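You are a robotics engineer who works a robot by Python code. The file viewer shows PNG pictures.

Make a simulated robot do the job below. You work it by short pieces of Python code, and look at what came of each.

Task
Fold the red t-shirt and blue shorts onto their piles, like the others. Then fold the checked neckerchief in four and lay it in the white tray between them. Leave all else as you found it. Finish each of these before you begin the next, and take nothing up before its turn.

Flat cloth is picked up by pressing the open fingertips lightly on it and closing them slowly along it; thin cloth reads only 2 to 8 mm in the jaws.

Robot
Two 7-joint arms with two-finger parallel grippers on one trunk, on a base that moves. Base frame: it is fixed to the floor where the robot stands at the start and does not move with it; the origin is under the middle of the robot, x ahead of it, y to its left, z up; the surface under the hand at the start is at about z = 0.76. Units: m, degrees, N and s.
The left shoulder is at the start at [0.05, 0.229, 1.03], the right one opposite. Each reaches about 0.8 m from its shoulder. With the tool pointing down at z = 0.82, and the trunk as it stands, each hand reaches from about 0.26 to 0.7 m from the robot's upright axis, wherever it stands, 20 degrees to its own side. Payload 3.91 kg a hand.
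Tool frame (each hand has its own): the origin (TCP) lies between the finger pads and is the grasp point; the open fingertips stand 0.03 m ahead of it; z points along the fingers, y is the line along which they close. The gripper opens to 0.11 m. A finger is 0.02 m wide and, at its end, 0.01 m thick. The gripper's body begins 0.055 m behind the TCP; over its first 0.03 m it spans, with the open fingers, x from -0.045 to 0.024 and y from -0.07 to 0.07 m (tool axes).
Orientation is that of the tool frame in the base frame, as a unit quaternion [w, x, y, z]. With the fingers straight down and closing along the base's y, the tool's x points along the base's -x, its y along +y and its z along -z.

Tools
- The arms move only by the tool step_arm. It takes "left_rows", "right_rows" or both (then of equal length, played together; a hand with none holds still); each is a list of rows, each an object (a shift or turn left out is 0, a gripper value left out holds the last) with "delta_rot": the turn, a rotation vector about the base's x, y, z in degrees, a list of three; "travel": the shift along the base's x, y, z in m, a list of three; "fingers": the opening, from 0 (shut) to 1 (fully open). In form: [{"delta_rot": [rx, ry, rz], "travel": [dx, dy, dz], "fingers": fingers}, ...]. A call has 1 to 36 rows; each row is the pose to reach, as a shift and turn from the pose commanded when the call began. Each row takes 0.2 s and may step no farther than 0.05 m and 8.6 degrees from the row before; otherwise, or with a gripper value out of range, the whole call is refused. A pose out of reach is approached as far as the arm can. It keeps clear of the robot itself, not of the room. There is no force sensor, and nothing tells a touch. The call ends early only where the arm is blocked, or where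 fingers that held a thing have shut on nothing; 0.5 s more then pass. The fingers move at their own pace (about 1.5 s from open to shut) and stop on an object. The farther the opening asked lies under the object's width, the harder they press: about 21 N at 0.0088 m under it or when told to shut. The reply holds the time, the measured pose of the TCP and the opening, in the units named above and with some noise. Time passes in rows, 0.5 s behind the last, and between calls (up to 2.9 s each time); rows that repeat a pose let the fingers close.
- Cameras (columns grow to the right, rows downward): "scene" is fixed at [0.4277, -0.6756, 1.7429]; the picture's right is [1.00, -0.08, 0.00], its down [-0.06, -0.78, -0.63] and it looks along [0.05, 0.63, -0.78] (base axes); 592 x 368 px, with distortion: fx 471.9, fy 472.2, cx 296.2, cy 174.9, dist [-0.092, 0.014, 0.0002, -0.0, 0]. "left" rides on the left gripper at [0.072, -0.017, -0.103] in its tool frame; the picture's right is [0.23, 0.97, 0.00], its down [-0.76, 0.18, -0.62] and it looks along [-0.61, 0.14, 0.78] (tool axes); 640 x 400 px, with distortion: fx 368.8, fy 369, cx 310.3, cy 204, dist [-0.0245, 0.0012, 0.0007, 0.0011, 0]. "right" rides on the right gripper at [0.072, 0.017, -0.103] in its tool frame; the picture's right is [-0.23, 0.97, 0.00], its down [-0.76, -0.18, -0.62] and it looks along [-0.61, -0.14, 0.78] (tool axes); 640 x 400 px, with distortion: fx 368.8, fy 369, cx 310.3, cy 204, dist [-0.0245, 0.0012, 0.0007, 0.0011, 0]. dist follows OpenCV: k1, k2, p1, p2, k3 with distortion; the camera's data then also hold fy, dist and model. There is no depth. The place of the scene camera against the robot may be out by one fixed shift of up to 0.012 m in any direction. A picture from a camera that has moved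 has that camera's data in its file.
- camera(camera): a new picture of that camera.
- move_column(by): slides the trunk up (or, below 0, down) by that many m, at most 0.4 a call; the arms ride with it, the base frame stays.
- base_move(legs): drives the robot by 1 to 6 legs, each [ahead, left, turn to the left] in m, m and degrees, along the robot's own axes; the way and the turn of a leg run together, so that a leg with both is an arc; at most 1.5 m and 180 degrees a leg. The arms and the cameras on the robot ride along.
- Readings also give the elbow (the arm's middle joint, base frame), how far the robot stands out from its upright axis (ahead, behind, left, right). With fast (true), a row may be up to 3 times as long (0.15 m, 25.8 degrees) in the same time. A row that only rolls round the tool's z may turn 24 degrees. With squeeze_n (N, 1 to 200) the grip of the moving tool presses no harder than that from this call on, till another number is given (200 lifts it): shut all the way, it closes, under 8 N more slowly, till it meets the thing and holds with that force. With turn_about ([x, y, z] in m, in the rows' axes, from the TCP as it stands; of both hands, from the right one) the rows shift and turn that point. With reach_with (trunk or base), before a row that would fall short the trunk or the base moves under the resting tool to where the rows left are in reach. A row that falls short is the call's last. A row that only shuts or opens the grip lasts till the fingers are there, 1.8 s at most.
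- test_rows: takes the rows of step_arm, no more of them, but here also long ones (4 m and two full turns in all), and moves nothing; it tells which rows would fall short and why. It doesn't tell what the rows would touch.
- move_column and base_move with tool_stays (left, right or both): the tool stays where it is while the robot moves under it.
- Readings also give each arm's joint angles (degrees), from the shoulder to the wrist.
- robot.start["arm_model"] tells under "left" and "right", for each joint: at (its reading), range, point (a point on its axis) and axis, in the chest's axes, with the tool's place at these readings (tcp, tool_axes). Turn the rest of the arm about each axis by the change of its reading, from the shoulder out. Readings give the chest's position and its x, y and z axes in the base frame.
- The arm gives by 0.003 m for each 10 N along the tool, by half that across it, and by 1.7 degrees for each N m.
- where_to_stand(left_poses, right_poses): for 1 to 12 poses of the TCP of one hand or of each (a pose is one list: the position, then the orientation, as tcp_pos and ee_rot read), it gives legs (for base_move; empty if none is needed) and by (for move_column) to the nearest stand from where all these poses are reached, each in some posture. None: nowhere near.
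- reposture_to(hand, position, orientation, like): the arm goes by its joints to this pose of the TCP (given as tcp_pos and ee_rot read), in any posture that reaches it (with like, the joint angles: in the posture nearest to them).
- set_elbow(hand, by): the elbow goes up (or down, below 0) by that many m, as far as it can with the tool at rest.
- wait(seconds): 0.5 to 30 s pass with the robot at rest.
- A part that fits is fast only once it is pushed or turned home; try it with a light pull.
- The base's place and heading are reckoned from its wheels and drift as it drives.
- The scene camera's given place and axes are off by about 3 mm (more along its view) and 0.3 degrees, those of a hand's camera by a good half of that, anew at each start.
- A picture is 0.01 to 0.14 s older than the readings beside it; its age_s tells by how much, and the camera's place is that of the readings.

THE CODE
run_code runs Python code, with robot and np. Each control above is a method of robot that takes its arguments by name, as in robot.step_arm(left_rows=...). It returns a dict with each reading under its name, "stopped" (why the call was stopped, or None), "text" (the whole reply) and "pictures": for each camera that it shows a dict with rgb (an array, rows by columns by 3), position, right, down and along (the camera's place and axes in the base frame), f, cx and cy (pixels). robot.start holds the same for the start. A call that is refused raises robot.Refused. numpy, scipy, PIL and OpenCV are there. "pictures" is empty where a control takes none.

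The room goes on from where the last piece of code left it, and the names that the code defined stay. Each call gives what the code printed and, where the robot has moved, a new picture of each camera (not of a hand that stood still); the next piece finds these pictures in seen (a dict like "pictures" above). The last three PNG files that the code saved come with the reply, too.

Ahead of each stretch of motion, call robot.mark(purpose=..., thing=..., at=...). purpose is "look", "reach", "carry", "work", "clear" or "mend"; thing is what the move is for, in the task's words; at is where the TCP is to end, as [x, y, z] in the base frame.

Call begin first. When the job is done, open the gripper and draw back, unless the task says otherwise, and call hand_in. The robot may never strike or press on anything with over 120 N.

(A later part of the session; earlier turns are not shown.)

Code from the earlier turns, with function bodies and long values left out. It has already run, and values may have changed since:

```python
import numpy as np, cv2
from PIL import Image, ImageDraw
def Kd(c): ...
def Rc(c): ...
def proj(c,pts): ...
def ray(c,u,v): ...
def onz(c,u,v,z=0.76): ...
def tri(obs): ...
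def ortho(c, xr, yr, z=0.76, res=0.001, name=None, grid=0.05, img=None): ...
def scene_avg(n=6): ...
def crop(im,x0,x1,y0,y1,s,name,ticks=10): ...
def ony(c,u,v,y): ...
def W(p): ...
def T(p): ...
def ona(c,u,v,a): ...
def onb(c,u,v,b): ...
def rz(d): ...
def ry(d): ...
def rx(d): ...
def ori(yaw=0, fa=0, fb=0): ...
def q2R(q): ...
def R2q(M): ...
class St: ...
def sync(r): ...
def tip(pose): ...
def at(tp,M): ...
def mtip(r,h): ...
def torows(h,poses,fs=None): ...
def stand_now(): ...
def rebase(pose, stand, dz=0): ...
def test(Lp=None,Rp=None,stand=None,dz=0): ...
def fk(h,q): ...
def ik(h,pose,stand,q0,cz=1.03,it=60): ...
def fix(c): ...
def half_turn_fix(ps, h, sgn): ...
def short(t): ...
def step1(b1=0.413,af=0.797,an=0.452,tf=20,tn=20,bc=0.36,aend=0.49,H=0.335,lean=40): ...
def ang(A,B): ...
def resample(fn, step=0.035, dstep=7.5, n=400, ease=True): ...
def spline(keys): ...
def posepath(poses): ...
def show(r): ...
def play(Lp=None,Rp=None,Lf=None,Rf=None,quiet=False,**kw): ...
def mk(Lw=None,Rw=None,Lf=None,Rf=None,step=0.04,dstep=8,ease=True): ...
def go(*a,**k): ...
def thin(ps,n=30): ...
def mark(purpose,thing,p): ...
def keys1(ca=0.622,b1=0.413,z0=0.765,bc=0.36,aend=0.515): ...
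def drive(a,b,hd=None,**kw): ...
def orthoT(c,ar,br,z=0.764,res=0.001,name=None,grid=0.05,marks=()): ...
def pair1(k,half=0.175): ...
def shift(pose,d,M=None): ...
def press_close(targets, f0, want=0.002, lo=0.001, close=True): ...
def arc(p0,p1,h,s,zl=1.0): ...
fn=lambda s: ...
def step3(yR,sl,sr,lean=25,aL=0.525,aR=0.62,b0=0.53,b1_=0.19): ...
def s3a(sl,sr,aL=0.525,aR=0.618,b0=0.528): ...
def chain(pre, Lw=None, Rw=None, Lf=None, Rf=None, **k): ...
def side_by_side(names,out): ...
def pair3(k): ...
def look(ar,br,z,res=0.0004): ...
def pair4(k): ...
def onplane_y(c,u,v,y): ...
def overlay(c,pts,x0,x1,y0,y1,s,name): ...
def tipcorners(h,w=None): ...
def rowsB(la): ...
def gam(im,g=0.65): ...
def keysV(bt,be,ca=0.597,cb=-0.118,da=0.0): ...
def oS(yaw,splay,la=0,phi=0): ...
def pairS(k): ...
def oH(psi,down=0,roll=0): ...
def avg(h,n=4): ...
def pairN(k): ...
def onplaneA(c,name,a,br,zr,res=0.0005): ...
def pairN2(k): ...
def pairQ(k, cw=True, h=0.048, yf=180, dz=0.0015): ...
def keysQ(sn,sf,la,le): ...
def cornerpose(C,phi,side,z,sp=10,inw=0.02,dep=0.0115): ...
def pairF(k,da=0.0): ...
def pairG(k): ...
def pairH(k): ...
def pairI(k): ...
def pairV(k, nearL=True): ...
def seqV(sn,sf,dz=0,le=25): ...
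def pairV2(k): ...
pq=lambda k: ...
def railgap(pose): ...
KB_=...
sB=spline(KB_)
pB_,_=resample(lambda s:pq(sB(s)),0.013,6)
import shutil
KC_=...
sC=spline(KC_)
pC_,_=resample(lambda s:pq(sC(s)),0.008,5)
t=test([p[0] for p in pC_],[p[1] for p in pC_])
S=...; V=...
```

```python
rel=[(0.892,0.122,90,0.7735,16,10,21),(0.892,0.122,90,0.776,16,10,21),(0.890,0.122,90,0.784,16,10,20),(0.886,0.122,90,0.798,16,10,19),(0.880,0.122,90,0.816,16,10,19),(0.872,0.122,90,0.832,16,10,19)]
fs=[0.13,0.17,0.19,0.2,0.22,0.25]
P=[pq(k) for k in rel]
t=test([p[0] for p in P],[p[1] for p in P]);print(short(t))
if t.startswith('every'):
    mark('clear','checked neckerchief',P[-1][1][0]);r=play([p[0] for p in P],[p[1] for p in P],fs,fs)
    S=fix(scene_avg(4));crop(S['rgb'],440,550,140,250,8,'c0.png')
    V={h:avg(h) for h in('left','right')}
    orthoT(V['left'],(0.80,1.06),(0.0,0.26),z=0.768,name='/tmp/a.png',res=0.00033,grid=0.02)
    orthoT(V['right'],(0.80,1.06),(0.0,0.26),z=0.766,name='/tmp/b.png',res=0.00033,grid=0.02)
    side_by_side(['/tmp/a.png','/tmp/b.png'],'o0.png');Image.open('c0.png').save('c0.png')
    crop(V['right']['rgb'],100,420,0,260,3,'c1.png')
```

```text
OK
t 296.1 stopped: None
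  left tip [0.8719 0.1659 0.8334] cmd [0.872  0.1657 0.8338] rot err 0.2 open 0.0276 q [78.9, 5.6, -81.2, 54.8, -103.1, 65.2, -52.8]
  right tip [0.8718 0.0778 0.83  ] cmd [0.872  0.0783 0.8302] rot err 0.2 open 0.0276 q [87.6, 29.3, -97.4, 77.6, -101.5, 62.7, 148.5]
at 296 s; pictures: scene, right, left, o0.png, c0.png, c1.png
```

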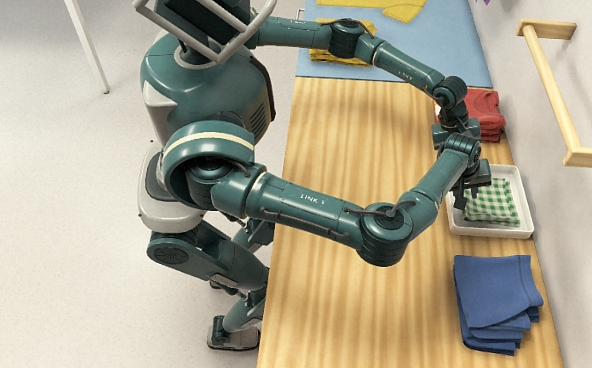

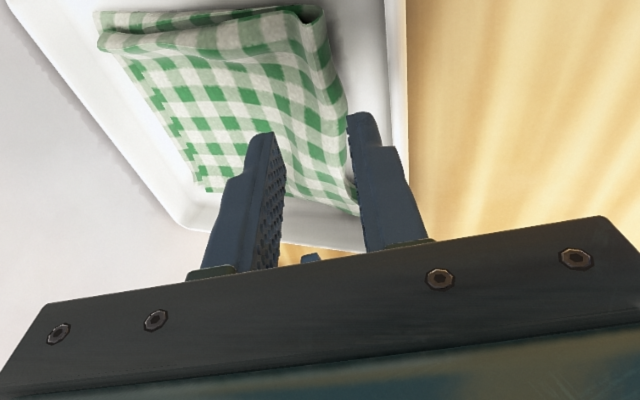

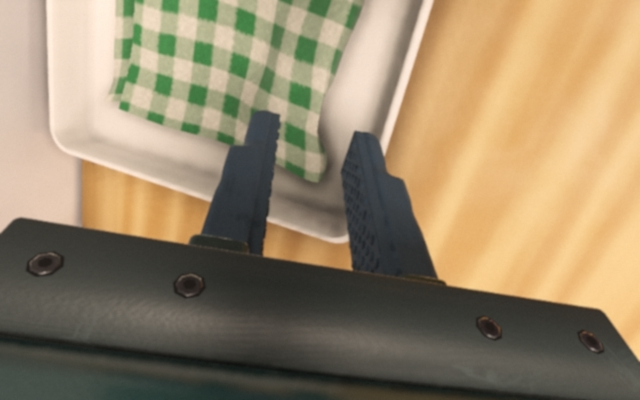

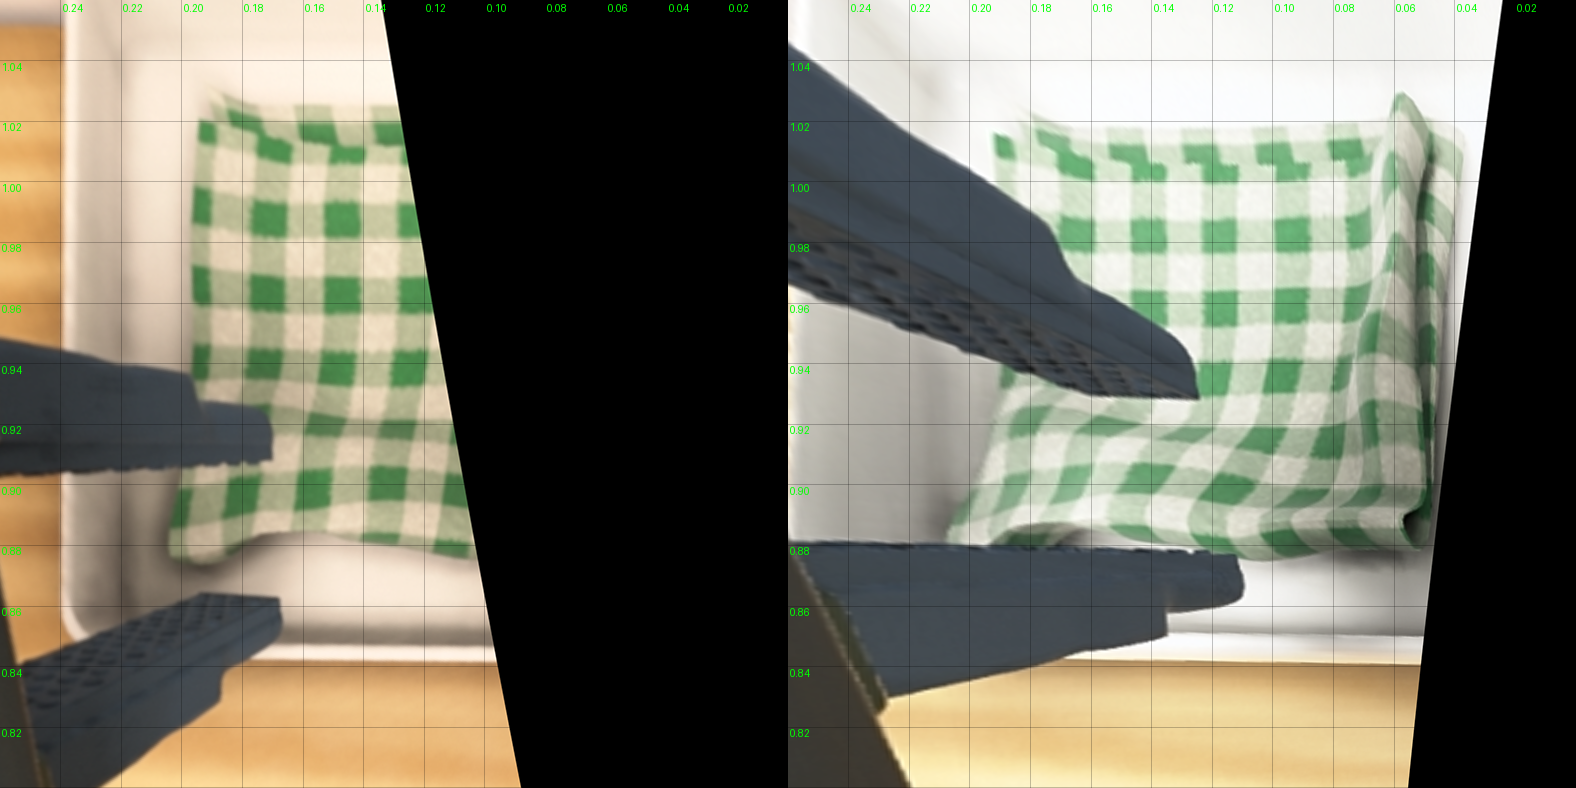

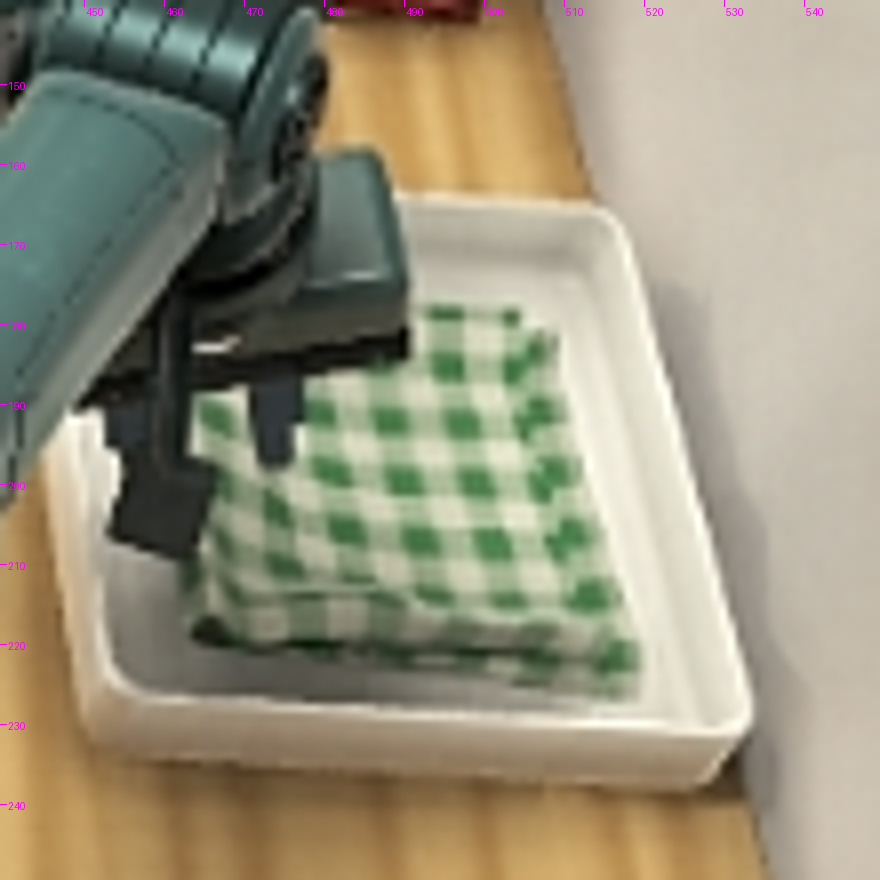

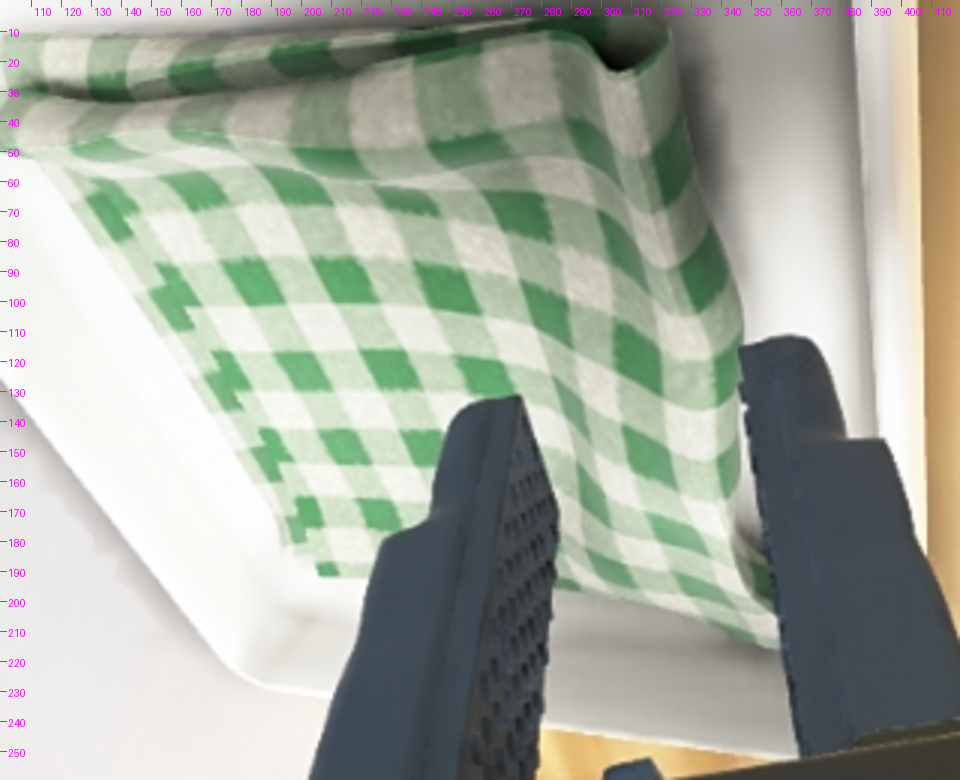

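```python
Lw=[at([0.80,0.19,0.885],oS(90,-14,15,0)),at([0.64,0.27,0.93],oS(100,-10,5,0))]
Rw=[at([0.80,0.05,0.885],oS(100,10,15,0)),at([0.64,-0.02,0.93],oS(125,10,5,0))]
m=mk(Lw,Rw,[0.6,1.0],[0.6,1.0],step=0.035)
t=test(m['Lp'],m['Rp']);print(short(t),len(m['Lp']))
if t.startswith('every'):
    mark('clear','checked neckerchief',Rw[-1][0]);r=play(**m)
    S=fix(scene_avg(8));crop(S['rgb'],400,570,70,365,4,'c0.png',ticks=20)
    S0=robot.start['pictures']['scene']['rgb']
    Image.fromarray(np.concatenate([S0,S['rgb']],0)).resize((888,1104),Image.BICUBIC).save('c1.png')
```

```text
OK 9
t 298.5 stopped: None
  left tip [0.6397 0.2703 0.9295] cmd [0.64 0.27 0.93] rot err 0.2 open 0.1097 q [86.2, 39.8, -75.5, 113.9, -88.4, 91.0, -14.7]
  right tip [ 0.6391 -0.0205  0.9297] cmd [ 0.64 -0.02  0.93] rot err 0.1 open 0.1099 q [103.1, 61.9, -93.5, 128.2, -82.3, 81.6, 129.3]
at 298 s; pictures: scene, right, left, c0.png, c1.png
```

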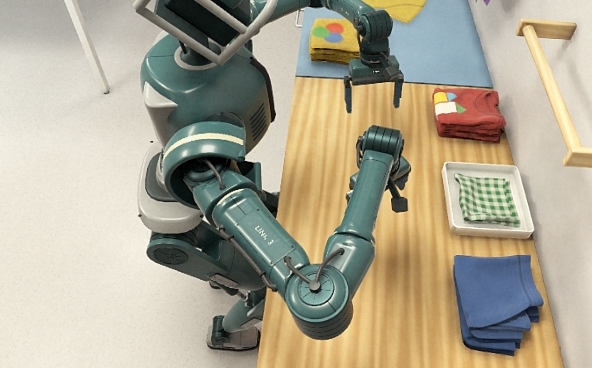

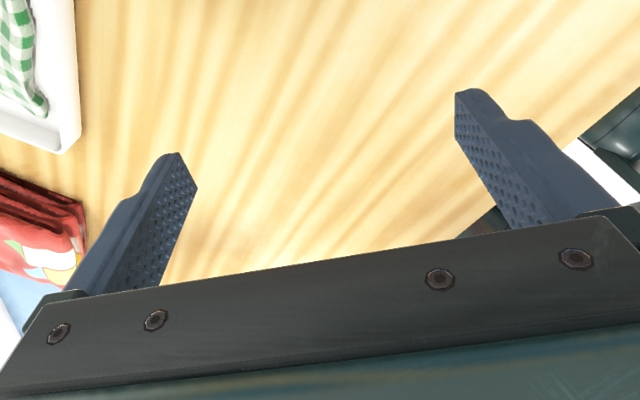

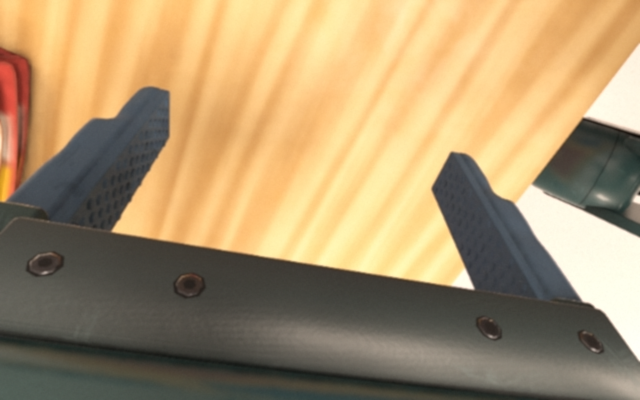

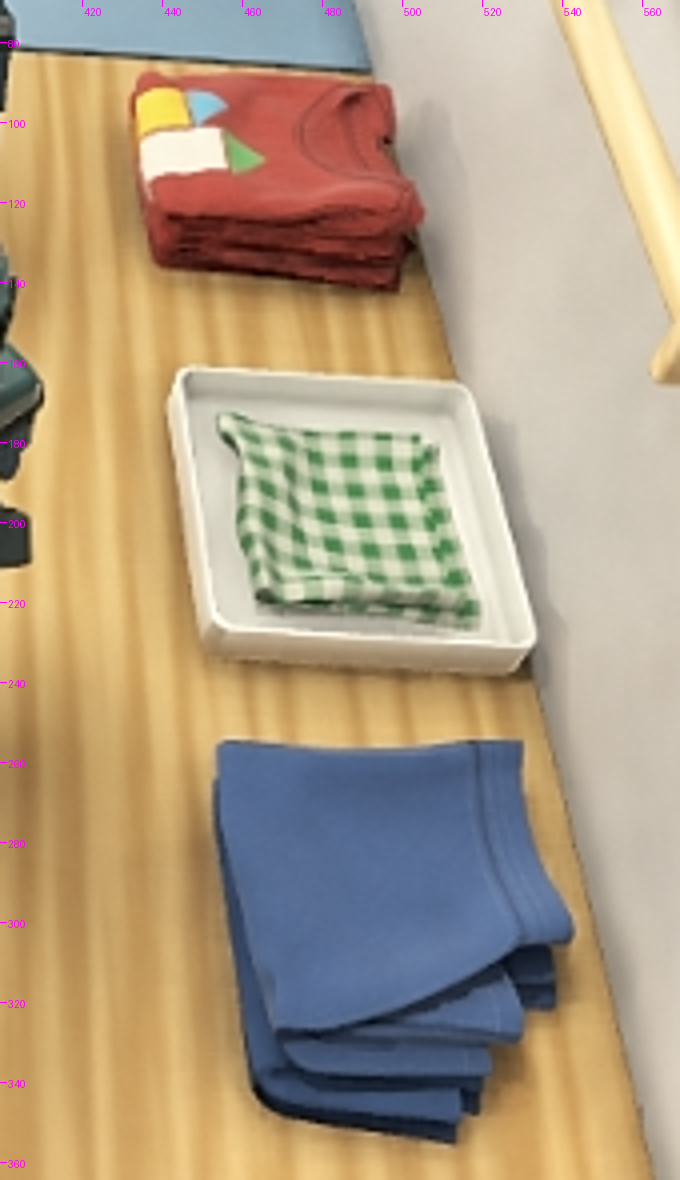

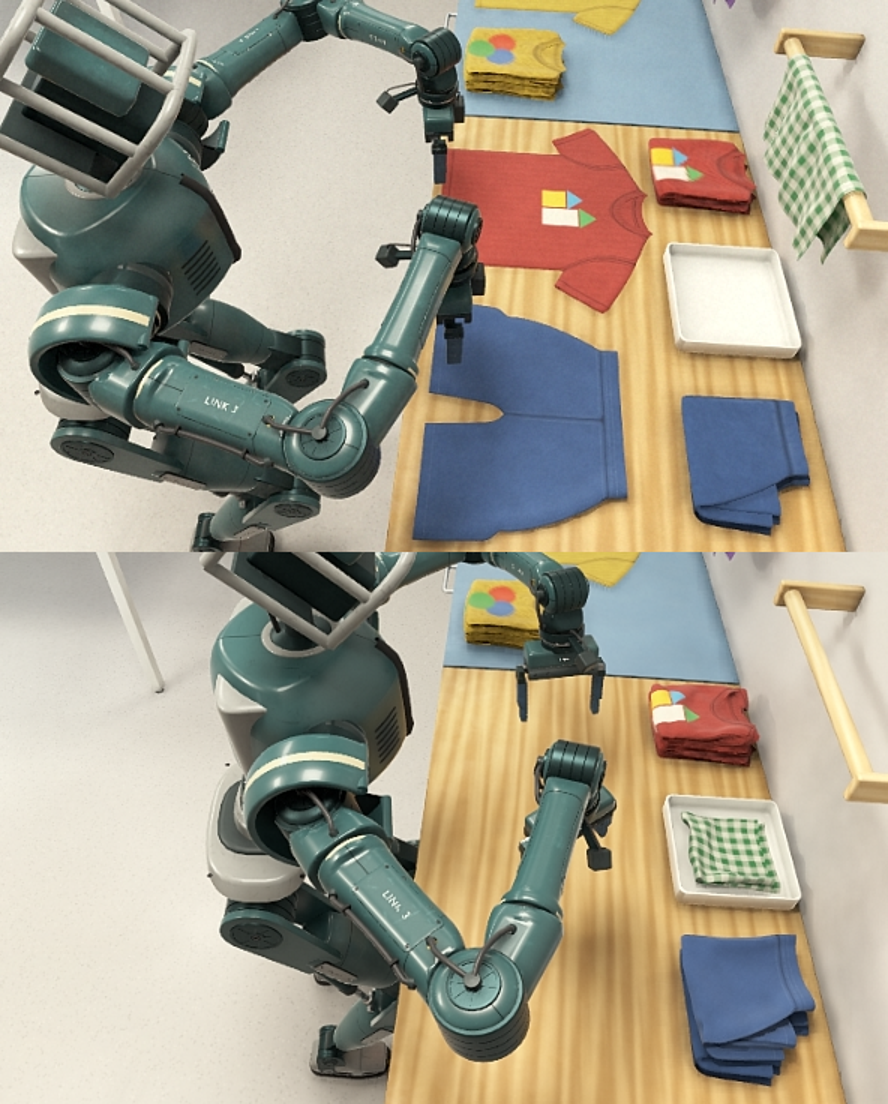

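Request:
hand_in()

```text
Handed in.
```

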